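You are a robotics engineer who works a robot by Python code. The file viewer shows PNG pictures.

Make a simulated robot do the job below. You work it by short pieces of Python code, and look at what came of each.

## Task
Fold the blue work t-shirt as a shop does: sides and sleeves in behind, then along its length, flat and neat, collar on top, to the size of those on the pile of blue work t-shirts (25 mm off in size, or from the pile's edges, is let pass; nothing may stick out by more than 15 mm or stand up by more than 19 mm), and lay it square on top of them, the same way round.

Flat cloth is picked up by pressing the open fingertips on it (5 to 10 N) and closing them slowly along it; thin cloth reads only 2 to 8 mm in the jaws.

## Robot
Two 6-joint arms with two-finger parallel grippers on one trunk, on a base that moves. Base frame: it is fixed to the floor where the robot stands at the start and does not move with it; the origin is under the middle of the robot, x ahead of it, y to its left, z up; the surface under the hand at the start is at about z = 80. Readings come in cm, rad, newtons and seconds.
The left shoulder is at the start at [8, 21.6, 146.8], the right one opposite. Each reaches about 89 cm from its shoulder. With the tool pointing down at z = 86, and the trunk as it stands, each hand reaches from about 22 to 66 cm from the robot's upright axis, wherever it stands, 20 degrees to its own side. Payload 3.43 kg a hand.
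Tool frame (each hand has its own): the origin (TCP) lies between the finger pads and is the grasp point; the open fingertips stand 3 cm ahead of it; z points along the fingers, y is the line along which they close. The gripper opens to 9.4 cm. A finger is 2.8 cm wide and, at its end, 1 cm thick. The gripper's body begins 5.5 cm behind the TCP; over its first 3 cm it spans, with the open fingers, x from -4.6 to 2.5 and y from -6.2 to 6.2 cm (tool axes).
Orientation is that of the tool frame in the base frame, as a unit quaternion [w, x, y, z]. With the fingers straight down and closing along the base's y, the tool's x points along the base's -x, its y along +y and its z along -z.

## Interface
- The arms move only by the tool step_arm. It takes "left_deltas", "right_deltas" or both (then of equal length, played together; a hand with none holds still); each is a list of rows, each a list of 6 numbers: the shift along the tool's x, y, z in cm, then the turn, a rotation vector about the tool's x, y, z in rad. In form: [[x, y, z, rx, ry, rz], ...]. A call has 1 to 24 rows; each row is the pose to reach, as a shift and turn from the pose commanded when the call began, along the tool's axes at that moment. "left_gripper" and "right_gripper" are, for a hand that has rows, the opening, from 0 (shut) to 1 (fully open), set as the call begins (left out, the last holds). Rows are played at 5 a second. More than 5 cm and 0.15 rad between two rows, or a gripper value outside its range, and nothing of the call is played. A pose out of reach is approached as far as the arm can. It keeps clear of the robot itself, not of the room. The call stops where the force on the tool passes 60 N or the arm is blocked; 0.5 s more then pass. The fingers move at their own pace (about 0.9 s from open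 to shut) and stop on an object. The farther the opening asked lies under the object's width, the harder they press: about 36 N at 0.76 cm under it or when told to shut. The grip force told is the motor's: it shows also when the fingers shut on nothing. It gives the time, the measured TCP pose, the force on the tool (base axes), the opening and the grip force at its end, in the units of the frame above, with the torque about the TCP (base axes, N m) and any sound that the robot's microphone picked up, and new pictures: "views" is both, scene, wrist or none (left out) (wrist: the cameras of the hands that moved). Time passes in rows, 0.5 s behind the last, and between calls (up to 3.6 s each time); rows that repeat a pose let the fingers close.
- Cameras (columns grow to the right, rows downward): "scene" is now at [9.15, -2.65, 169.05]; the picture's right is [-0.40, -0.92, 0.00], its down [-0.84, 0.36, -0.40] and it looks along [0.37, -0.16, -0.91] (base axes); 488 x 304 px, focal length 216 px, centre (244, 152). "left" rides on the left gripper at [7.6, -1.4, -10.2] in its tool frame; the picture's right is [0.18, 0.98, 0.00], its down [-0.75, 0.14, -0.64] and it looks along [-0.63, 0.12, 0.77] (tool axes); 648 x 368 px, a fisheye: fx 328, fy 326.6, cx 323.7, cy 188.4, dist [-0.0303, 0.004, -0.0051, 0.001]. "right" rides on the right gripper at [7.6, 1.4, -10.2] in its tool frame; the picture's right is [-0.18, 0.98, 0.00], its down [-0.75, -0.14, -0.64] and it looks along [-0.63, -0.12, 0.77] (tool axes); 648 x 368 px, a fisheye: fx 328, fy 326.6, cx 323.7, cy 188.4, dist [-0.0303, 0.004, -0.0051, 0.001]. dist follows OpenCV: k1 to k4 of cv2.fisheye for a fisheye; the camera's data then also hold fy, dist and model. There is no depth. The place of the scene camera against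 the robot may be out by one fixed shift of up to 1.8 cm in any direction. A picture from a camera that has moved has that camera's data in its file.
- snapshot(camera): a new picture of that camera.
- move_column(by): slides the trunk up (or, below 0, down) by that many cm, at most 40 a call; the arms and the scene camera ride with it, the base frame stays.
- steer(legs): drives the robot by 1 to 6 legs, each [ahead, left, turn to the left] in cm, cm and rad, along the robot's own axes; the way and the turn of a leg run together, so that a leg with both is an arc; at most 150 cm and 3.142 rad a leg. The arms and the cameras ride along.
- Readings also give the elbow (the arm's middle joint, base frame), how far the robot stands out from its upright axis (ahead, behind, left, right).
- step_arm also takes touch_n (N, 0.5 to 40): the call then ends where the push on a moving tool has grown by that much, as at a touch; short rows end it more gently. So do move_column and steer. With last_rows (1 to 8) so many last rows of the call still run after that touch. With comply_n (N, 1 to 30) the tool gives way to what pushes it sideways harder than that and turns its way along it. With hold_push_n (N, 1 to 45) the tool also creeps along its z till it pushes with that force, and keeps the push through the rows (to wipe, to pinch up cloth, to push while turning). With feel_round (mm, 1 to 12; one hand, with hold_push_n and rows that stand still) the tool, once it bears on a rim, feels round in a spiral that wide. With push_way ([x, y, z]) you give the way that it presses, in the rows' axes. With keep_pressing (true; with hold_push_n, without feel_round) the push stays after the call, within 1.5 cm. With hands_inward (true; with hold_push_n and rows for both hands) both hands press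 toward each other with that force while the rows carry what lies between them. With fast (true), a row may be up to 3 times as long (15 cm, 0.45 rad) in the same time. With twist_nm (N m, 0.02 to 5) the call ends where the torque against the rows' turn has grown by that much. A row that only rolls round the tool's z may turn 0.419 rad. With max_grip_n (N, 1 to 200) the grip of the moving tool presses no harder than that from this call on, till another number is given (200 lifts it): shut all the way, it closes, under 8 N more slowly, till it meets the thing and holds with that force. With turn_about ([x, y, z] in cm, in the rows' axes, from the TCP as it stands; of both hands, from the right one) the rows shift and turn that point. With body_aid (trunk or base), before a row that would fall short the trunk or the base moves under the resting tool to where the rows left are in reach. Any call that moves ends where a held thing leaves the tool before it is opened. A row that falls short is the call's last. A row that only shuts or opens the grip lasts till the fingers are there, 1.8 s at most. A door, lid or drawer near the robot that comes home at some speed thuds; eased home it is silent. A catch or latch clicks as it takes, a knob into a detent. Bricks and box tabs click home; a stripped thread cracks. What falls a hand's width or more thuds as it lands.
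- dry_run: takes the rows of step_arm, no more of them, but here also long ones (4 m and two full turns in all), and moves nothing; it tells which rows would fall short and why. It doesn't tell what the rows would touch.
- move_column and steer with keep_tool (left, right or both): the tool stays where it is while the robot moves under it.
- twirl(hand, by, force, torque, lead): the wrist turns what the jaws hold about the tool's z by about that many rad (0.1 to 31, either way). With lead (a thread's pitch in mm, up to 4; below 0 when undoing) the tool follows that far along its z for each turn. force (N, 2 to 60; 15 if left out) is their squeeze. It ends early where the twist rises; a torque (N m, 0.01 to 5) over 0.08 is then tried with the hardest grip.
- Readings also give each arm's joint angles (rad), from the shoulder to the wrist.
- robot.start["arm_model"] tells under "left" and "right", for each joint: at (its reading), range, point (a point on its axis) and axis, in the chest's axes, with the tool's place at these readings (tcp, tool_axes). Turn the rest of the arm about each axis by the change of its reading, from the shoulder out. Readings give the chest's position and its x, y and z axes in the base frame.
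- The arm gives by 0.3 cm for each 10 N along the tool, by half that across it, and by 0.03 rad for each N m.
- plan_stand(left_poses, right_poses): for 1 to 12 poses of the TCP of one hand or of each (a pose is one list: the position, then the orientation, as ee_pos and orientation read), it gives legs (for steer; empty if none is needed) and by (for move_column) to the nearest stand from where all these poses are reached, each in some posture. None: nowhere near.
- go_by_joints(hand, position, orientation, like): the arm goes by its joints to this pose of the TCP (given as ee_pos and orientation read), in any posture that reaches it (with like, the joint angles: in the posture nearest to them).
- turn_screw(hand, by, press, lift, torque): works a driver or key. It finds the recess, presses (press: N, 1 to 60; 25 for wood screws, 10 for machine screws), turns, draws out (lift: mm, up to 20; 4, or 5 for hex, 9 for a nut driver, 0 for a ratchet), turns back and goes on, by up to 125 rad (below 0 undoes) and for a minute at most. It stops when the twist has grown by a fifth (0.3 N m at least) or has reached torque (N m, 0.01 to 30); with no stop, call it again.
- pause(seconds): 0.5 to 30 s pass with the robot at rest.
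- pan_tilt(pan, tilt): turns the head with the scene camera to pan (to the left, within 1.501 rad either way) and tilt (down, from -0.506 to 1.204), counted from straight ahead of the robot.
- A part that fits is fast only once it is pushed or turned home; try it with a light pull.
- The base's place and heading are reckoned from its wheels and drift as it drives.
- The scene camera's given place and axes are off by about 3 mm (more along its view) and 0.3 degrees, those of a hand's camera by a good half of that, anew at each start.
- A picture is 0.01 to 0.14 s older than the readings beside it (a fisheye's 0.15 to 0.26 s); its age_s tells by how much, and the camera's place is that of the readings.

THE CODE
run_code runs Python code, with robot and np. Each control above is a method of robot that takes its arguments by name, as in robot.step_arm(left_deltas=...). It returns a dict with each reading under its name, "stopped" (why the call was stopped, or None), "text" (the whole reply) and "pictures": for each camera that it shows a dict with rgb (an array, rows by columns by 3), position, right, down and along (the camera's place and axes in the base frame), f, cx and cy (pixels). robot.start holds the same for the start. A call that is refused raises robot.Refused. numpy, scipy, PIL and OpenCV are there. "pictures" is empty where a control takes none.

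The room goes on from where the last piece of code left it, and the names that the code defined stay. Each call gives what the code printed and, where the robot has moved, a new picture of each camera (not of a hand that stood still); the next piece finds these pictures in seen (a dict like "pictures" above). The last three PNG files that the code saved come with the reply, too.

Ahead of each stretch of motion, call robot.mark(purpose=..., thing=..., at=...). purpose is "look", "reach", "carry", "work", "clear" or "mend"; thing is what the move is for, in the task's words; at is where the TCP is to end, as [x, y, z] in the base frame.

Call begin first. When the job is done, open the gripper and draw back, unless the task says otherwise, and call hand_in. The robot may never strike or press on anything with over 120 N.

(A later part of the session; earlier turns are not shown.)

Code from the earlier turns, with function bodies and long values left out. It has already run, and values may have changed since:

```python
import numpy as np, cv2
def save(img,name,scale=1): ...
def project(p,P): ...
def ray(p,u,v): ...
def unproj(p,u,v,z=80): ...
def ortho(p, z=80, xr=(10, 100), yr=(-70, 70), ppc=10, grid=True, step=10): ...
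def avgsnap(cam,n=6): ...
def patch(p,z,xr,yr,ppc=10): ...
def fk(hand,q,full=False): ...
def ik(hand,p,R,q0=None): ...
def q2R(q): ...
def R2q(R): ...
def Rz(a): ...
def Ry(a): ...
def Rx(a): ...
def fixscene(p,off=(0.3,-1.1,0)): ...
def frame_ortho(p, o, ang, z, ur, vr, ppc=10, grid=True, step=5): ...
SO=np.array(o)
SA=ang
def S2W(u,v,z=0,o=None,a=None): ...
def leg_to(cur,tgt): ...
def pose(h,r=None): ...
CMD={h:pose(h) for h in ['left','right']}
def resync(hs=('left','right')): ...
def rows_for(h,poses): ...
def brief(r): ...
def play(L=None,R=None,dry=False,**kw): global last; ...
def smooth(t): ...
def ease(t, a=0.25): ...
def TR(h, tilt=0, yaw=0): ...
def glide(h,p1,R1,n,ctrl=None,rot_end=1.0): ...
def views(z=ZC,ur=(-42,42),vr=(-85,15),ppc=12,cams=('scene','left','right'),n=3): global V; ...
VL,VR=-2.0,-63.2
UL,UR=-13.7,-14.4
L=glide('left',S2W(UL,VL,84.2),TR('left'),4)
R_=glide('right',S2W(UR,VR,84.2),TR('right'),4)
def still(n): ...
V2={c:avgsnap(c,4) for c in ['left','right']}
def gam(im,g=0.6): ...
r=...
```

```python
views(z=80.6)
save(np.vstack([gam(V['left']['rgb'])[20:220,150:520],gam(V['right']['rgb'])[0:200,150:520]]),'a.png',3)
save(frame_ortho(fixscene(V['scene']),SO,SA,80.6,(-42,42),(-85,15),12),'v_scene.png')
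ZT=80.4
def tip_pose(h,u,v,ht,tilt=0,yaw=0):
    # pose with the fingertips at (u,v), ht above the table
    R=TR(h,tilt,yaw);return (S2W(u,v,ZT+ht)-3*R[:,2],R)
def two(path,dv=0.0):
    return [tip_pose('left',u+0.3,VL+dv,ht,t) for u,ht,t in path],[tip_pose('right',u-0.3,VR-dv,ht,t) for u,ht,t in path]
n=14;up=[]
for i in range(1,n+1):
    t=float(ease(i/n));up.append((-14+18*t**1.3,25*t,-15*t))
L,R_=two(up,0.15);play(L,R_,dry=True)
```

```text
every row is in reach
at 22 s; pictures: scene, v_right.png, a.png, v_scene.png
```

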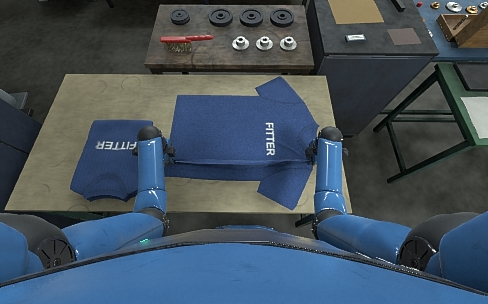

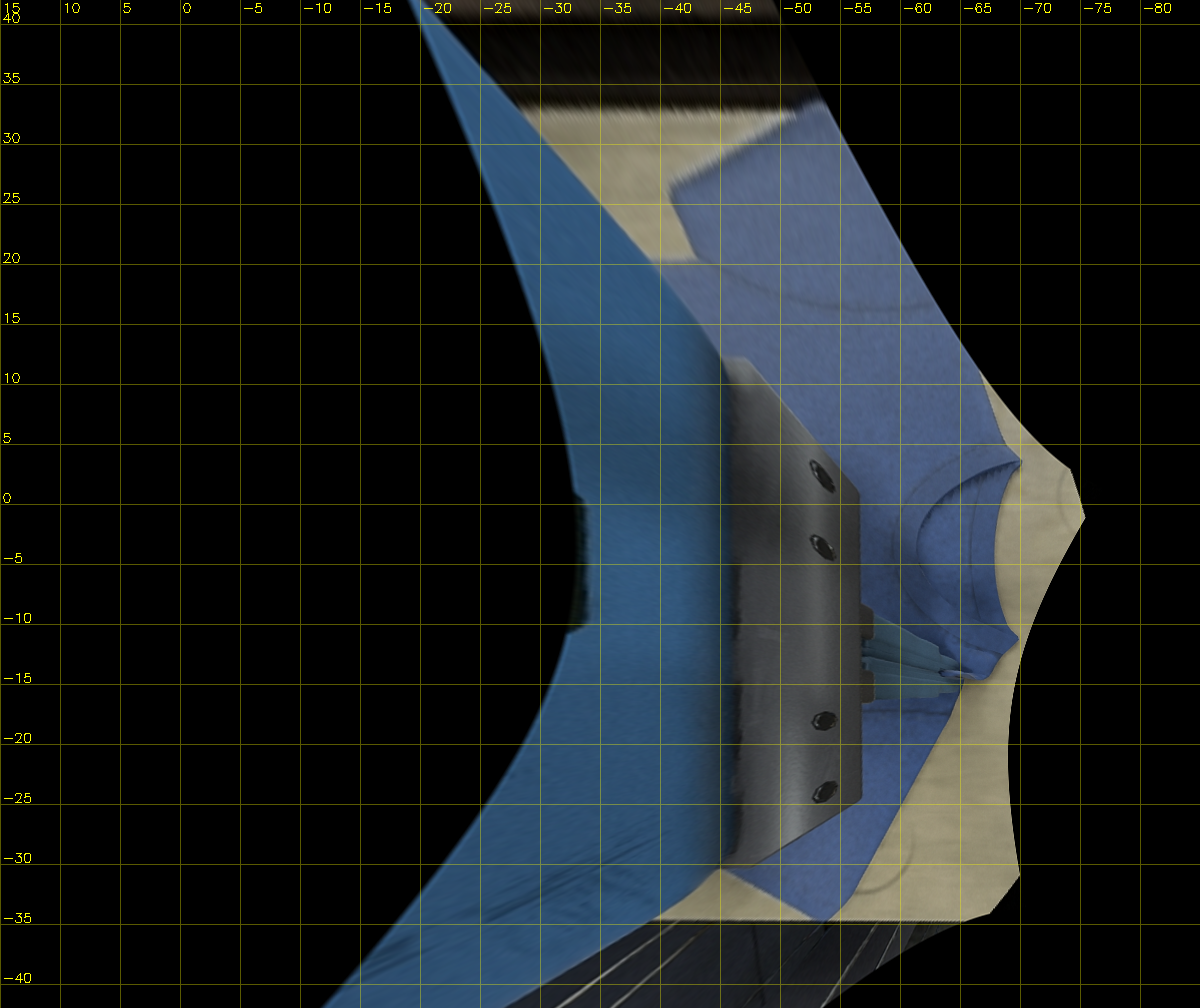

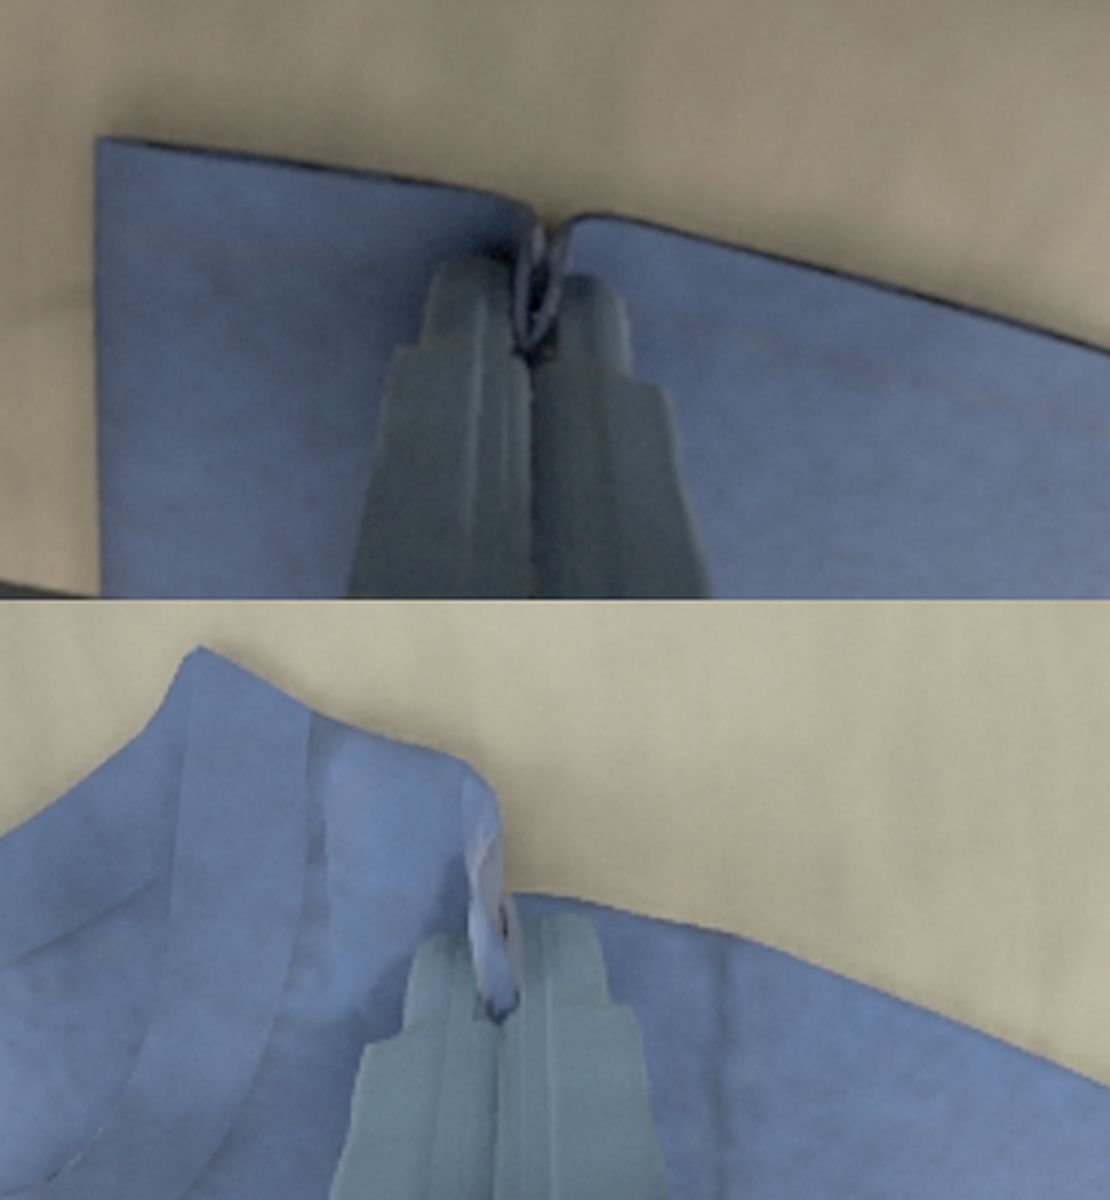

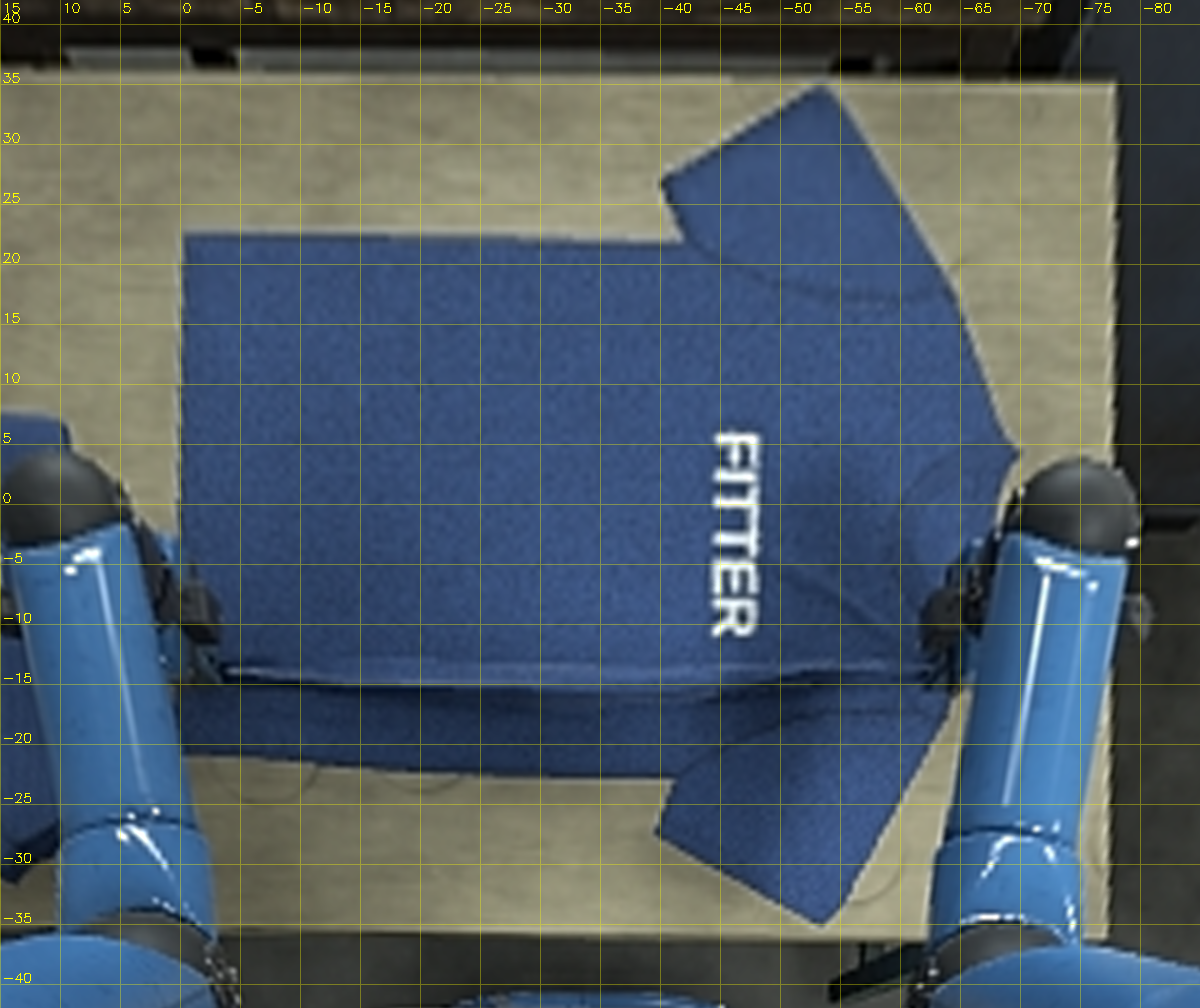

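```python
robot.mark(purpose='work',thing='blue work t-shirt: fold near side and sleeve in behind',at=[float(x) for x in tip_pose('left',-25.5,VL,1,-35)[0]])
r=play(L,R_)
def look(scale=2):
    global V
    V={c:avgsnap(c,3) for c in ('scene','left','right')}
    save(V['scene']['rgb'][20:260,90:420],'s.png',4.5)
    save(np.vstack([gam(V['left']['rgb'],0.7),gam(V['right']['rgb'],0.8)]),'h.png',scale)
look()
```

```text
t 25.7 stopped None
  left uvz [  3.64  -1.78 107.88] F [-0.6 -1.8 -1.3] w 0.5 g 35.7 q [0.199, 0.506, 0.0, 1.529, 0.054, -1.785, -1.745]
  right uvz [  2.91 -63.3  107.86] F [0.7 1.3 0.1] w 0.42 g 11.9 q [0.169, 0.476, 0.0, 1.576, 0.044, -1.792, -1.721]
  chest [6.46, -10.88, 146.81]
at 26 s; pictures: scene, right, left, s.png, h.png
```

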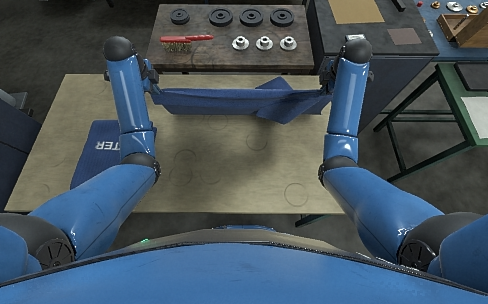

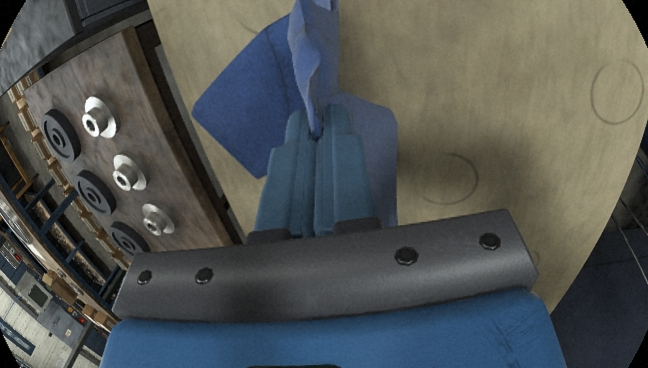

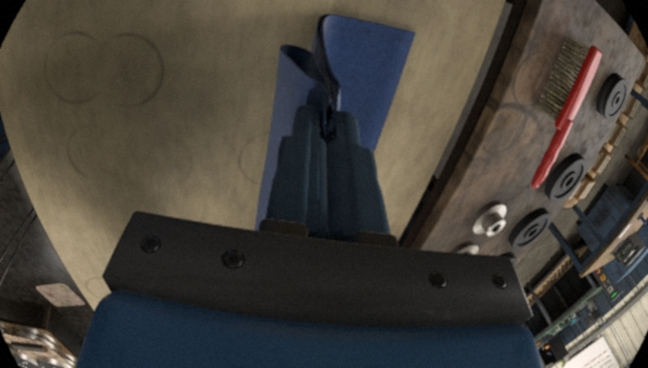

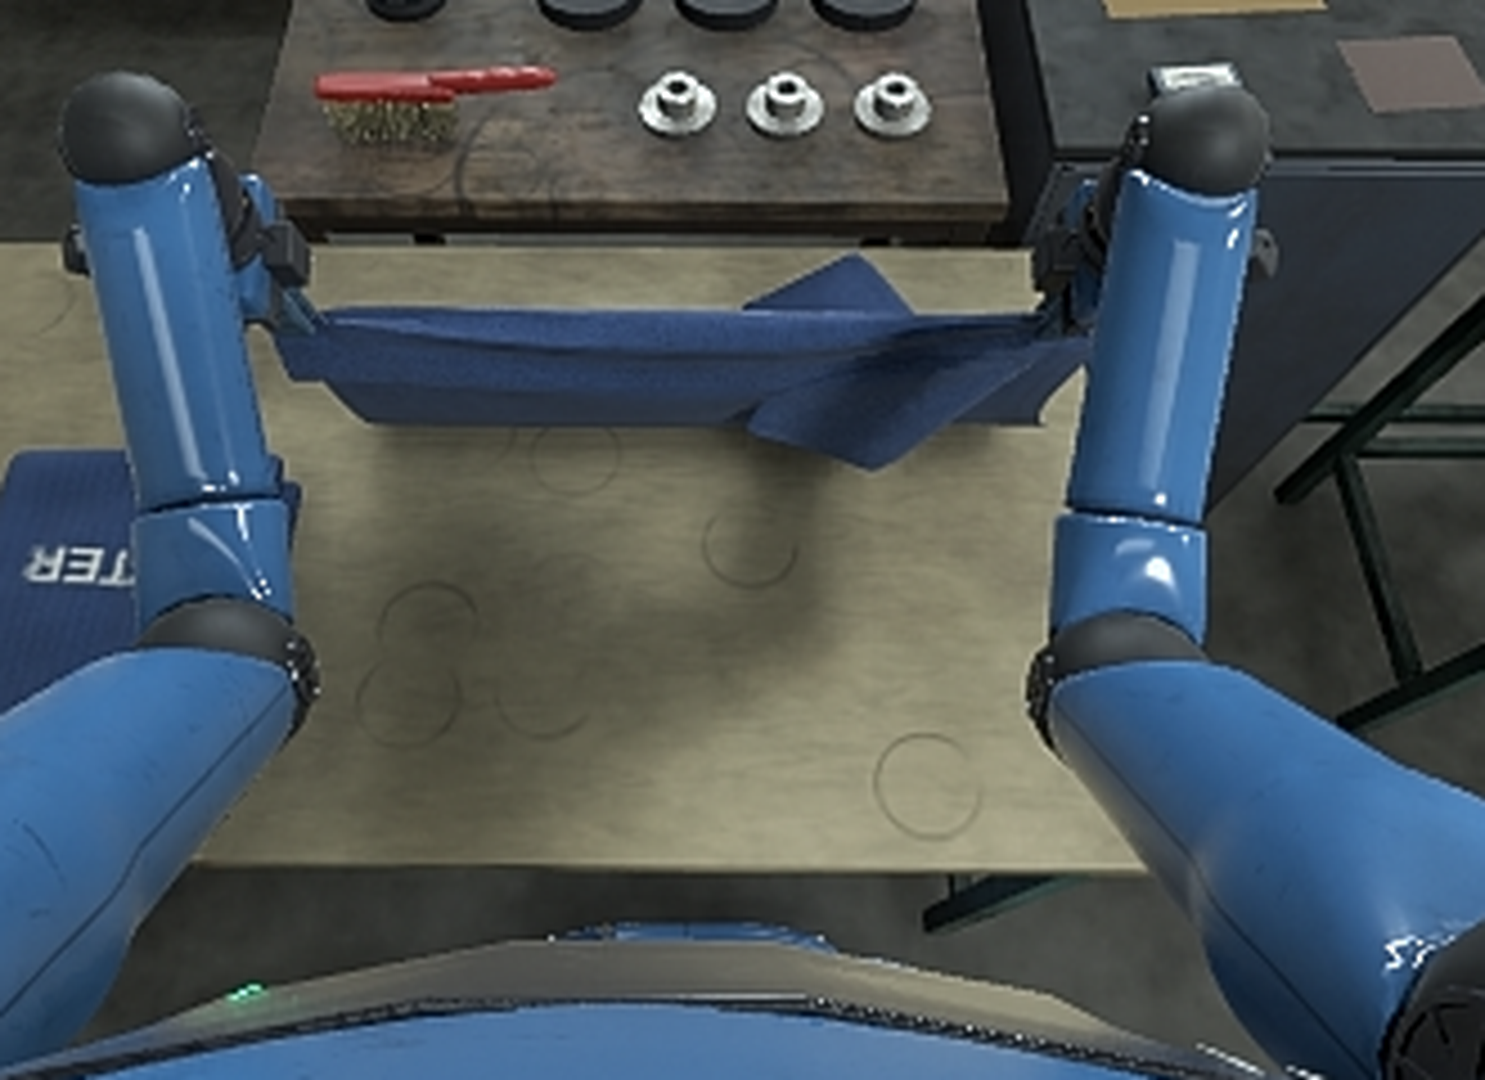

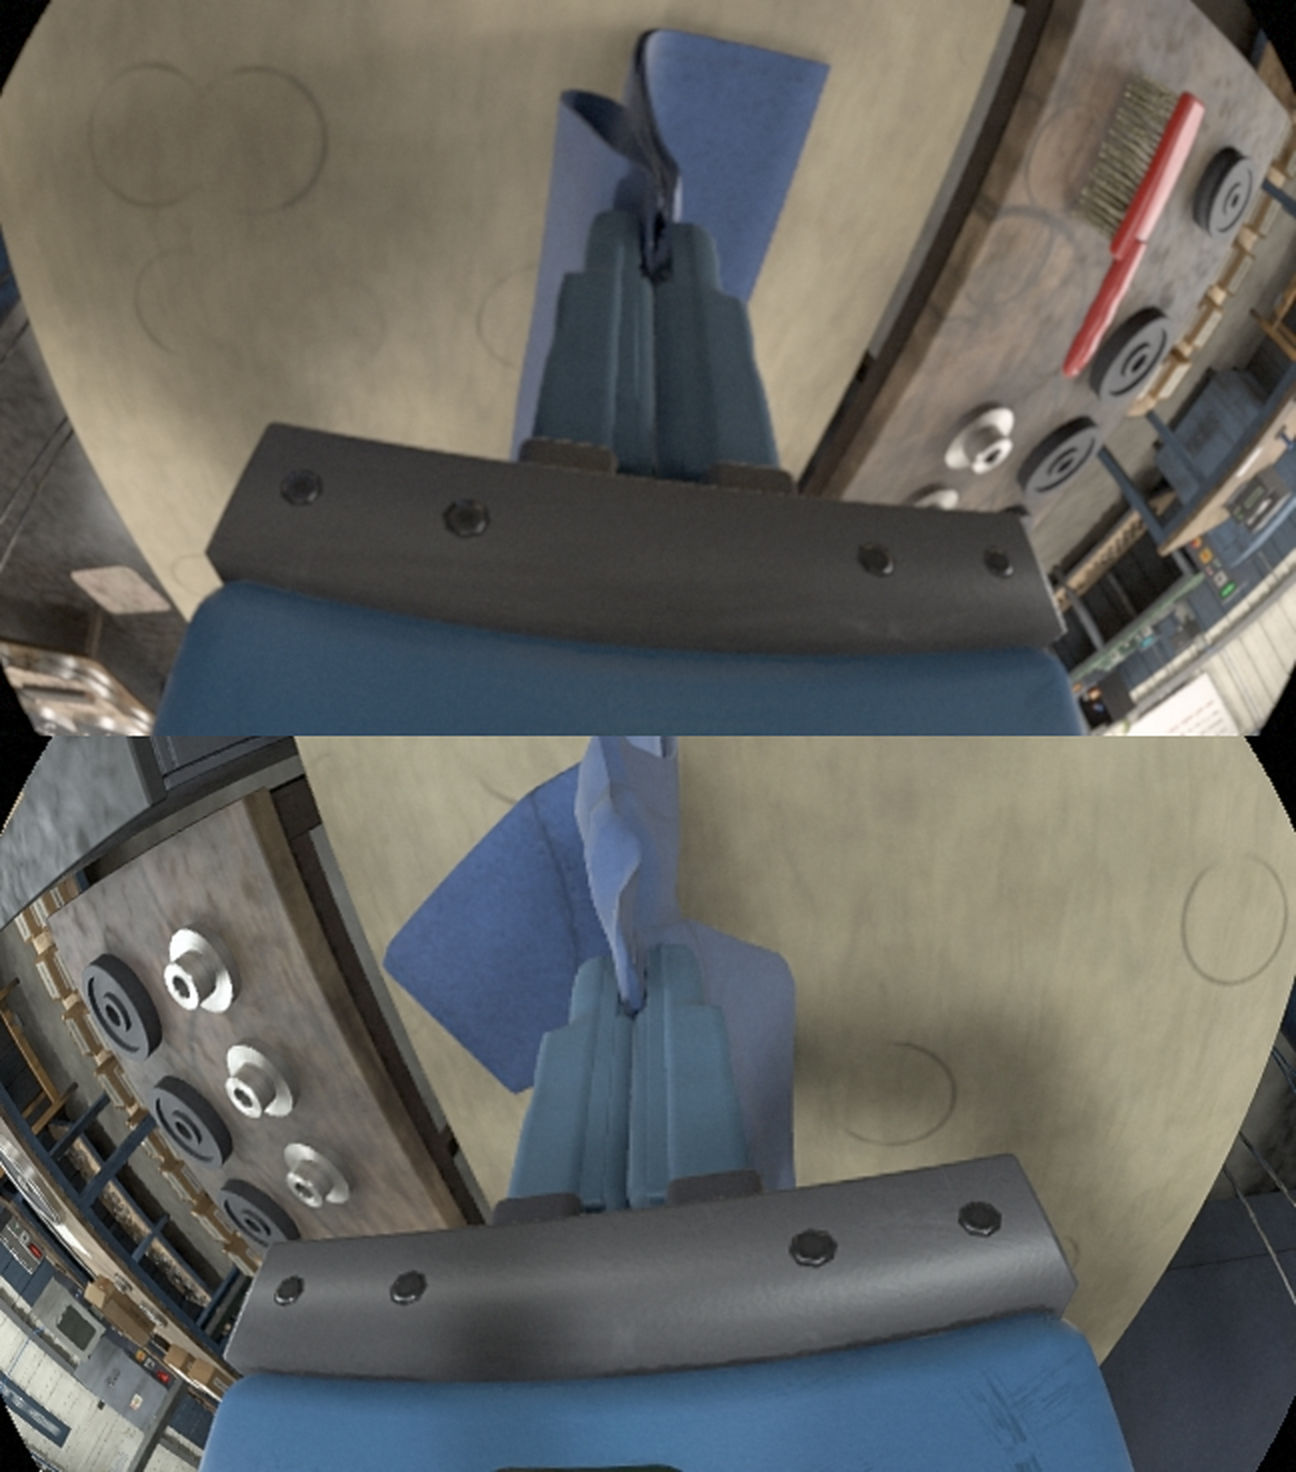

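```python
def W2S(p): return Rz(-SA)@(np.asarray(p)-np.array([SO[0],SO[1],0]))
def tri(obs):
    A_=np.zeros((3,3));b=np.zeros(3);rs=[]
    for p,u,v in obs:
        d=ray(p,u,v);M=np.eye(3)-np.outer(d,d);A_+=M;b+=M@p['position'];rs.append((M,p['position']))
    X=np.linalg.solve(A_,b);return np.round(W2S(X),1),np.round([np.linalg.norm(M@(X-o_)) for M,o_ in rs],2)
sc=fixscene(V['scene'])
print('tip',tri([(sc,875/4.5+90,468/4.5+20),(V['right'],394,113)]))
print('hem flap corner',tri([(sc,292/4.5+90,378/4.5+20),(V['left'],281,46)]))
print('far sleeve tip',W2S(unproj(sc,857/4.5+90,255/4.5+20,80.6)),W2S(unproj(V['right'],192,113,80.6)))
print('far hem corner',W2S(unproj(V['left'],414,33,80.6)))
print('body foot',W2S(unproj(sc,550/4.5+90,425/4.5+20,81.5)))
for z in (84,86,88,90): print(z,W2S(unproj(sc,875/4.5+90,468/4.5+20,z)),W2S(unproj(sc,750/4.5+90,428/4.5+20,z+6)))
```

```text
tip (array([  2.9, -53. ,  83.8]), array([0.14, 0.14]))
hem flap corner (array([ 2.9,  0.6, 99.2]), array([0.04, 0.04]))
far sleeve tip [ 34.25321264 -53.86260677  80.6       ] [ 34.19269479 -53.69816235  80.6       ]
far hem corner [22.73328675 -0.58862112 80.6       ]
body foot [  9.9019275  -19.15436221  81.5       ]
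84 [  2.92384736 -52.92248772  84.        ] [  3.76486869 -39.91600232  90.        ]
86 [  1.69799429 -52.48403792  86.        ] [  2.4247369  -39.77323122  92.        ]
88 [  0.47214122 -52.04558812  88.        ] [  1.08460511 -39.63046013  94.        ]
90 [ -0.75371185 -51.60713832  90.        ] [ -0.25552668 -39.48768903  96.        ]
at 26 s; pictures: none, as the robot has not moved
```

```python
from scipy.interpolate import PchipInterpolator
def spline(keys,n,a=0.2,dims=2):
    K=np.array(keys,float);d=np.r_[0,np.cumsum(np.linalg.norm(np.diff(K[:,:dims],axis=0),axis=1))]
    f=PchipInterpolator(d/d[-1],K);return [tuple(f(float(np.clip(ease(i/n,a),0,1)))) for i in range(1,n+1)]
down=spline([(4,25,-15),(-1,21.6,-19),(-11,11.8,-28),(-20,3.6,-36),(-25.5,1.8,-40)],18)
L,R_=two(down,0.15)
d=play(L,R_,dry=True)
if 'every row' in d['text']:
    r=play(L,R_)
    look()
    save(frame_ortho(fixscene(V['scene']),SO,SA,80.6,(-42,42),(-85,15),12),'v_scene.png')
```

```text
left hand would fall short: row 14, 15, 16, 17, 18 (row 14: the arm would meet the robot's body; short by 1.7 cm and 0.017 rad; no clear posture reaches the last pose from here; it does with the base 10.0 cm ahead and 0.0 to the left; it does with the tool turned by [0.087, 0.524, 0.0] rad about the base axes; with body_aid the robot looks for a place from which the rows are in reach)
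right hand would fall short: row 14, 15, 16, 17, 18 (row 14: the arm would meet the robot's body; short by 1.6 cm and 0.017 rad; no clear posture reaches the last pose from here; it does with the base 10.0 cm ahead and 0.0 to the left; it does with the tool turned by [-0.349, -0.314, -0.244] rad about the base axes; with body_aid the robot looks for a place from which the rows are in reach)
at 26 s; pictures: scene
```

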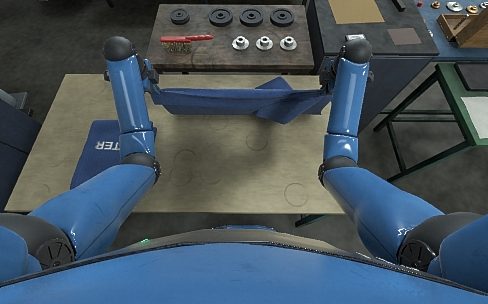

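```python
def ok(L,R_):
    a={}
    if L is not None:a['left_deltas']=rows_for('left',L)
    if R_ is not None:a['right_deltas']=rows_for('right',R_)
    t=robot.dry_run(**a)['text'];return ('every row' in t),t
for ue in (-20,-22,-24,-26,-29):
    out=[]
    for tl in (0,-10,-15,-20,-25,-30,-35):
        L,R_=two([(-11,11.8,-15),(ue,1.8,tl)],0.15);out.append((tl,ok(L,R_)[0]))
    print(ue,out)
for ue,ht in ((-26,24),(-23,24),(-20,24),(-20,22)):
    out=[]
    for tl in (0,-10,-15,-20,-25,-30,-35):
        L,R_=two([(ue,ht,tl)],0.15);out.append((tl,ok(L,R_)[0]))
    print(ue,ht,out)
for ue in (-4,-2,0,2,4,6):
    out=[]
    for tl in (0,10,15,20,25):
        L,R_=two([(ue,0.0 if tl==0 else 1.8,tl)],0.15);out.append((tl,ok(L,R_)[0]))
    print(ue,out)
```

```text
-20 [(0, True), (-10, True), (-15, True), (-20, True), (-25, True), (-30, True), (-35, False)]
-22 [(0, True), (-10, True), (-15, True), (-20, True), (-25, True), (-30, False), (-35, False)]
-24 [(0, True), (-10, True), (-15, True), (-20, True), (-25, False), (-30, False), (-35, False)]
-26 [(0, True), (-10, True), (-15, True), (-20, False), (-25, False), (-30, False), (-35, False)]
-29 [(0, True), (-10, False), (-15, False), (-20, False), (-25, False), (-30, False), (-35, False)]
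-26 24 [(0, False), (-10, False), (-15, True), (-20, True), (-25, False), (-30, False), (-35, False)]
-23 24 [(0, False), (-10, False), (-15, True), (-20, True), (-25, True), (-30, False), (-35, False)]
-20 24 [(0, False), (-10, False), (-15, True), (-20, True), (-25, True), (-30, True), (-35, False)]
-20 22 [(0, False), (-10, True), (-15, True), (-20, True), (-25, True), (-30, True), (-35, False)]
-4 [(0, True), (10, True), (15, False), (20, False), (25, False)]
-2 [(0, True), (10, False), (15, False), (20, False), (25, False)]
0 [(0, True), (10, False), (15, False), (20, False), (25, False)]
2 [(0, False), (10, False), (15, False), (20, False), (25, False)]
4 [(0, False), (10, False), (15, False), (20, False), (25, False)]
6 [(0, False), (10, False), (15, False), (20, False), (25, False)]
at 26 s; pictures: scene
```

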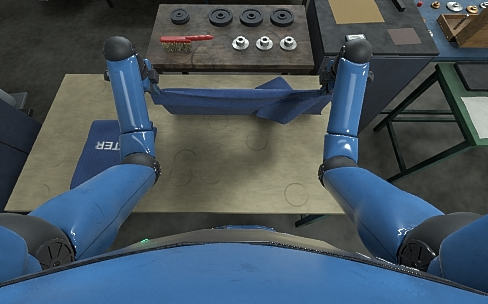

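```python
down=spline([(4,25,-15),(-1,21.6,-15),(-11,11.8,-15),(-20,3.4,-15),(-25.5,1.3,-15)],18)
L,R_=two(down,0.15)
good,t=ok(L,R_);print(t)
if good:
    r=play(L,R_)
    look()
    save(frame_ortho(fixscene(V['scene']),SO,SA,80.6,(-42,42),(-85,15),12),'v_scene.png')
```

```text
every row is in reach
t 30.3 stopped None
  left uvz [-25.97  -1.92  84.35] F [-0.6 -1.  -1.5] w 0.5 g 36.3 q [0.452, -0.34, 0.0, 1.799, 0.12, -1.232, -2.044]
  right uvz [-26.74 -63.31  84.24] F [ 0.4  0.4 -1.4] w 0.42 g 12.3 q [0.405, -0.377, 0.0, 1.82, 0.101, -1.199, -1.997]
  chest [6.42, -10.88, 146.81]
at 31 s; pictures: scene, right, left, s.png, h.png, v_scene.png
```

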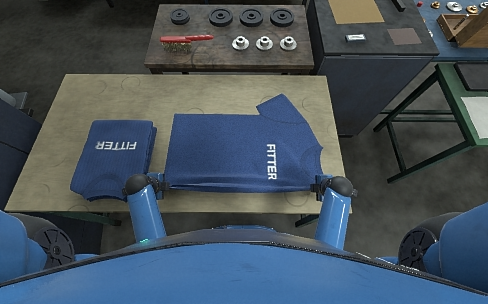

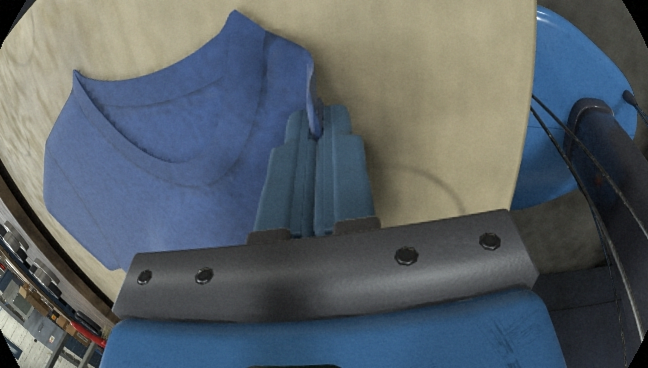

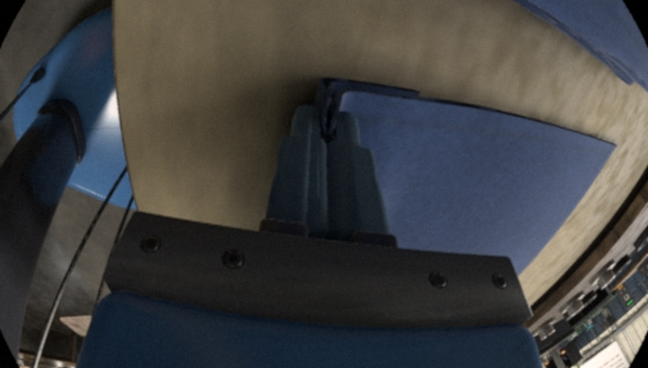

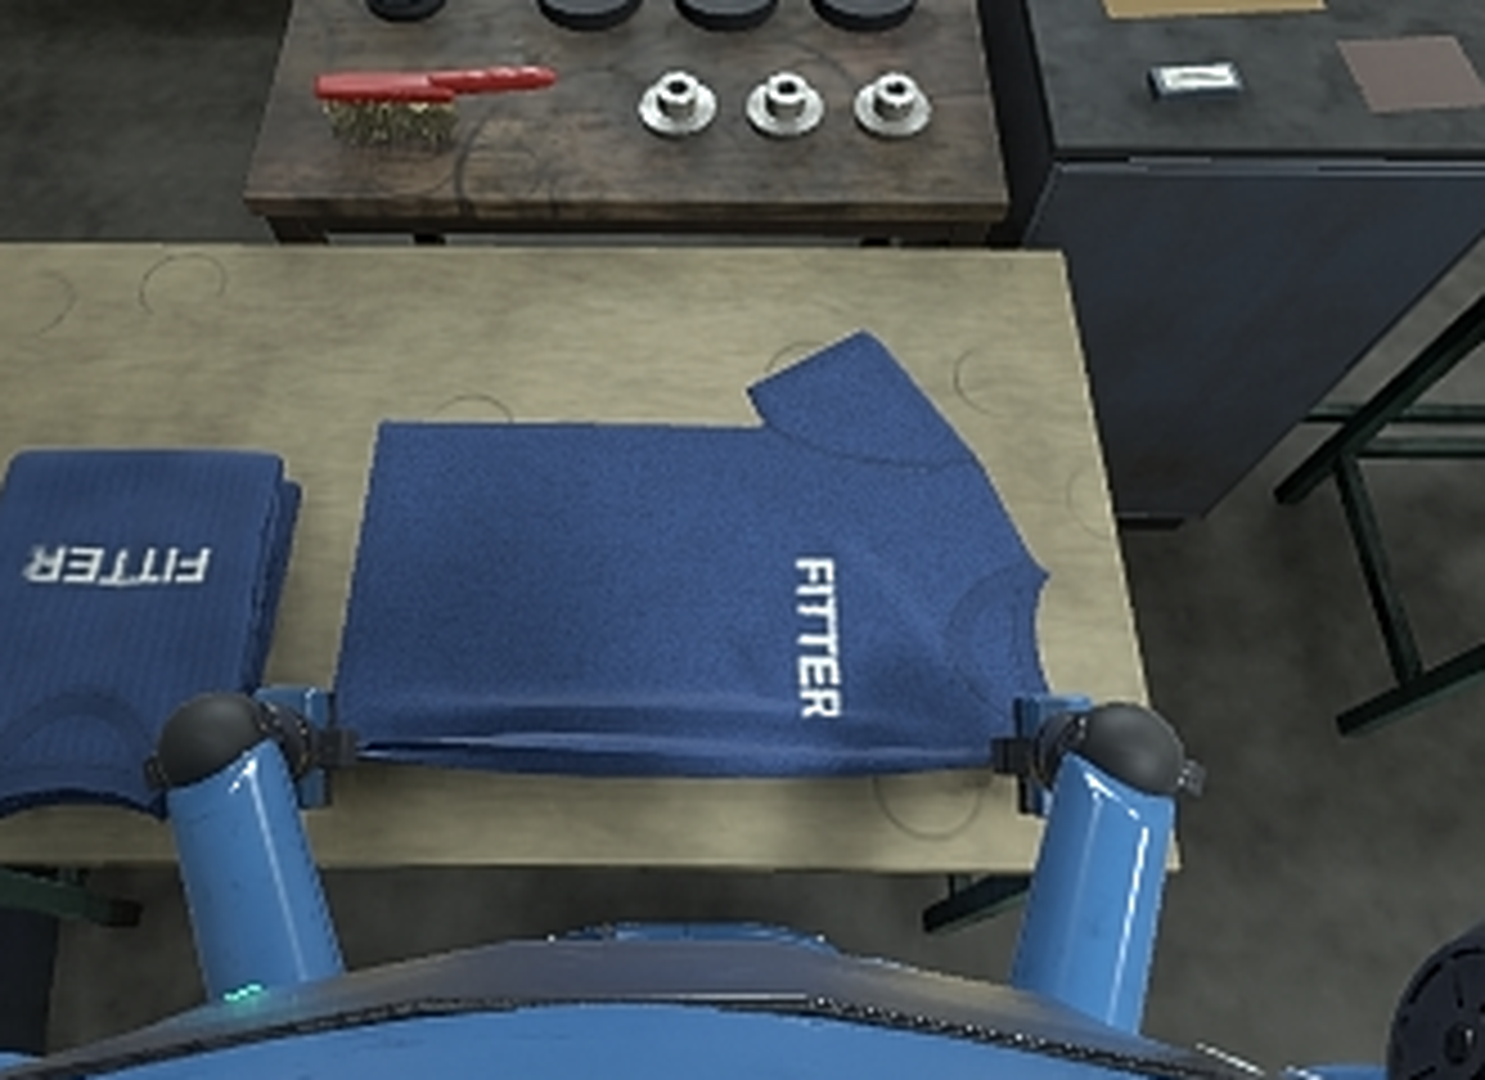

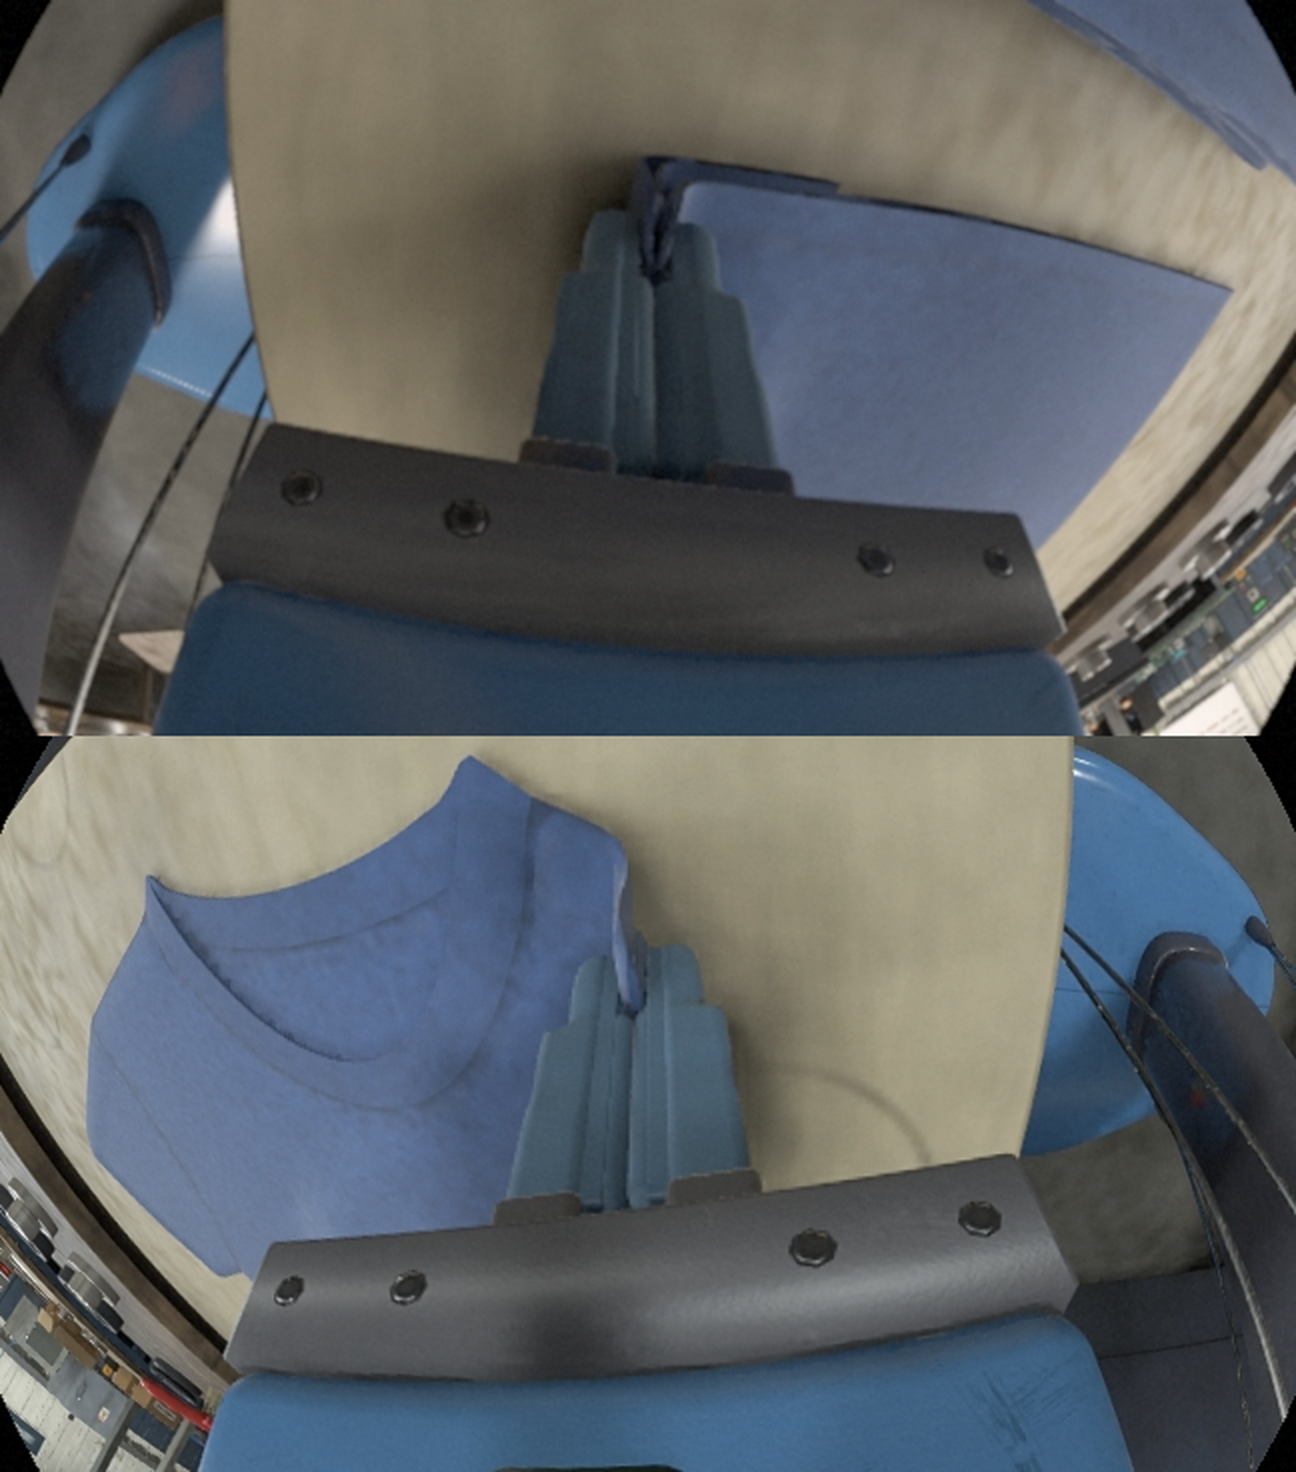

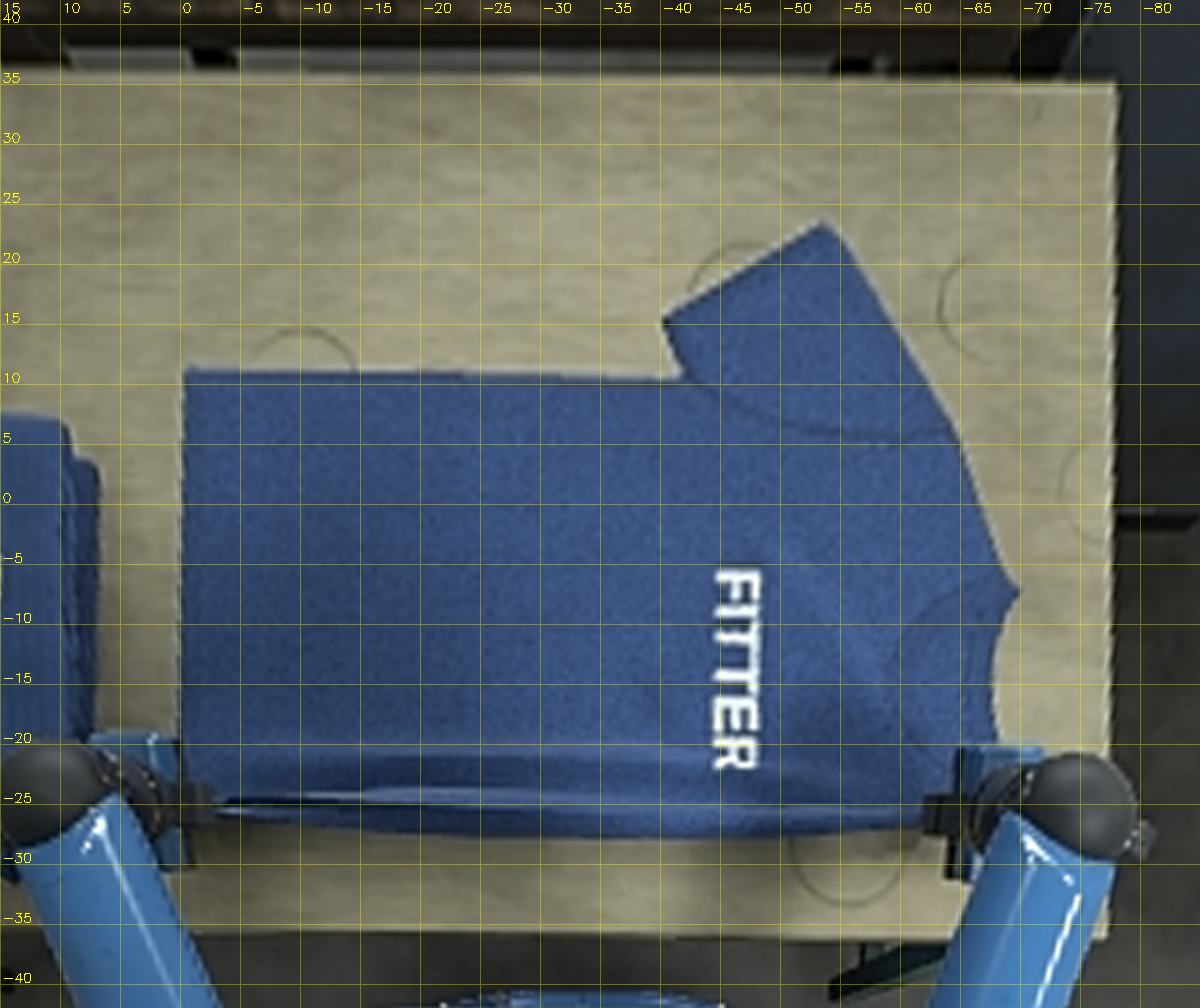

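```python
rel=[(-25.6,1.3,-15),(-26.0,1.3,-14),(-26.8,1.3,-11),(-27.8,1.3,-7),(-29.0,1.3,-3),(-30.2,1.4,1),(-31.2,1.8,4),(-31.6,3,5),(-31.2,5,4),(-30,7.5,1),(-28,9.5,-2),(-26,10.5,-3)]
L,R_=two(rel,0.15)
good,t=ok(L,R_);print(t)
if good:
    robot.mark(purpose='clear',thing='blue work t-shirt, near fold',at=[float(x) for x in L[-1][0]])
    r=play(L,R_,left_gripper=0.3,right_gripper=0.3)
    look()
    save(frame_ortho(fixscene(V['scene']),SO,SA,80.6,(-42,42),(-85,15),12),'v_scene.png')
```

```text
every row is in reach
t 33.5 stopped None
  left uvz [-25.75  -1.9   93.68] F [-0.1 -2.7 -0.2] w 2.8 g 0.1 q [0.382, -0.244, 0.0, 2.039, 0.023, -1.754, -1.941]
  right uvz [-26.52 -63.26  93.51] F [0.5 0.1 0.3] w 2.83 g 0.0 q [0.332, -0.281, 0.0, 2.063, 0.007, -1.735, -1.899]
  chest [6.45, -10.88, 146.81]
at 33 s; pictures: scene, right, left, s.png, h.png, v_scene.png
```

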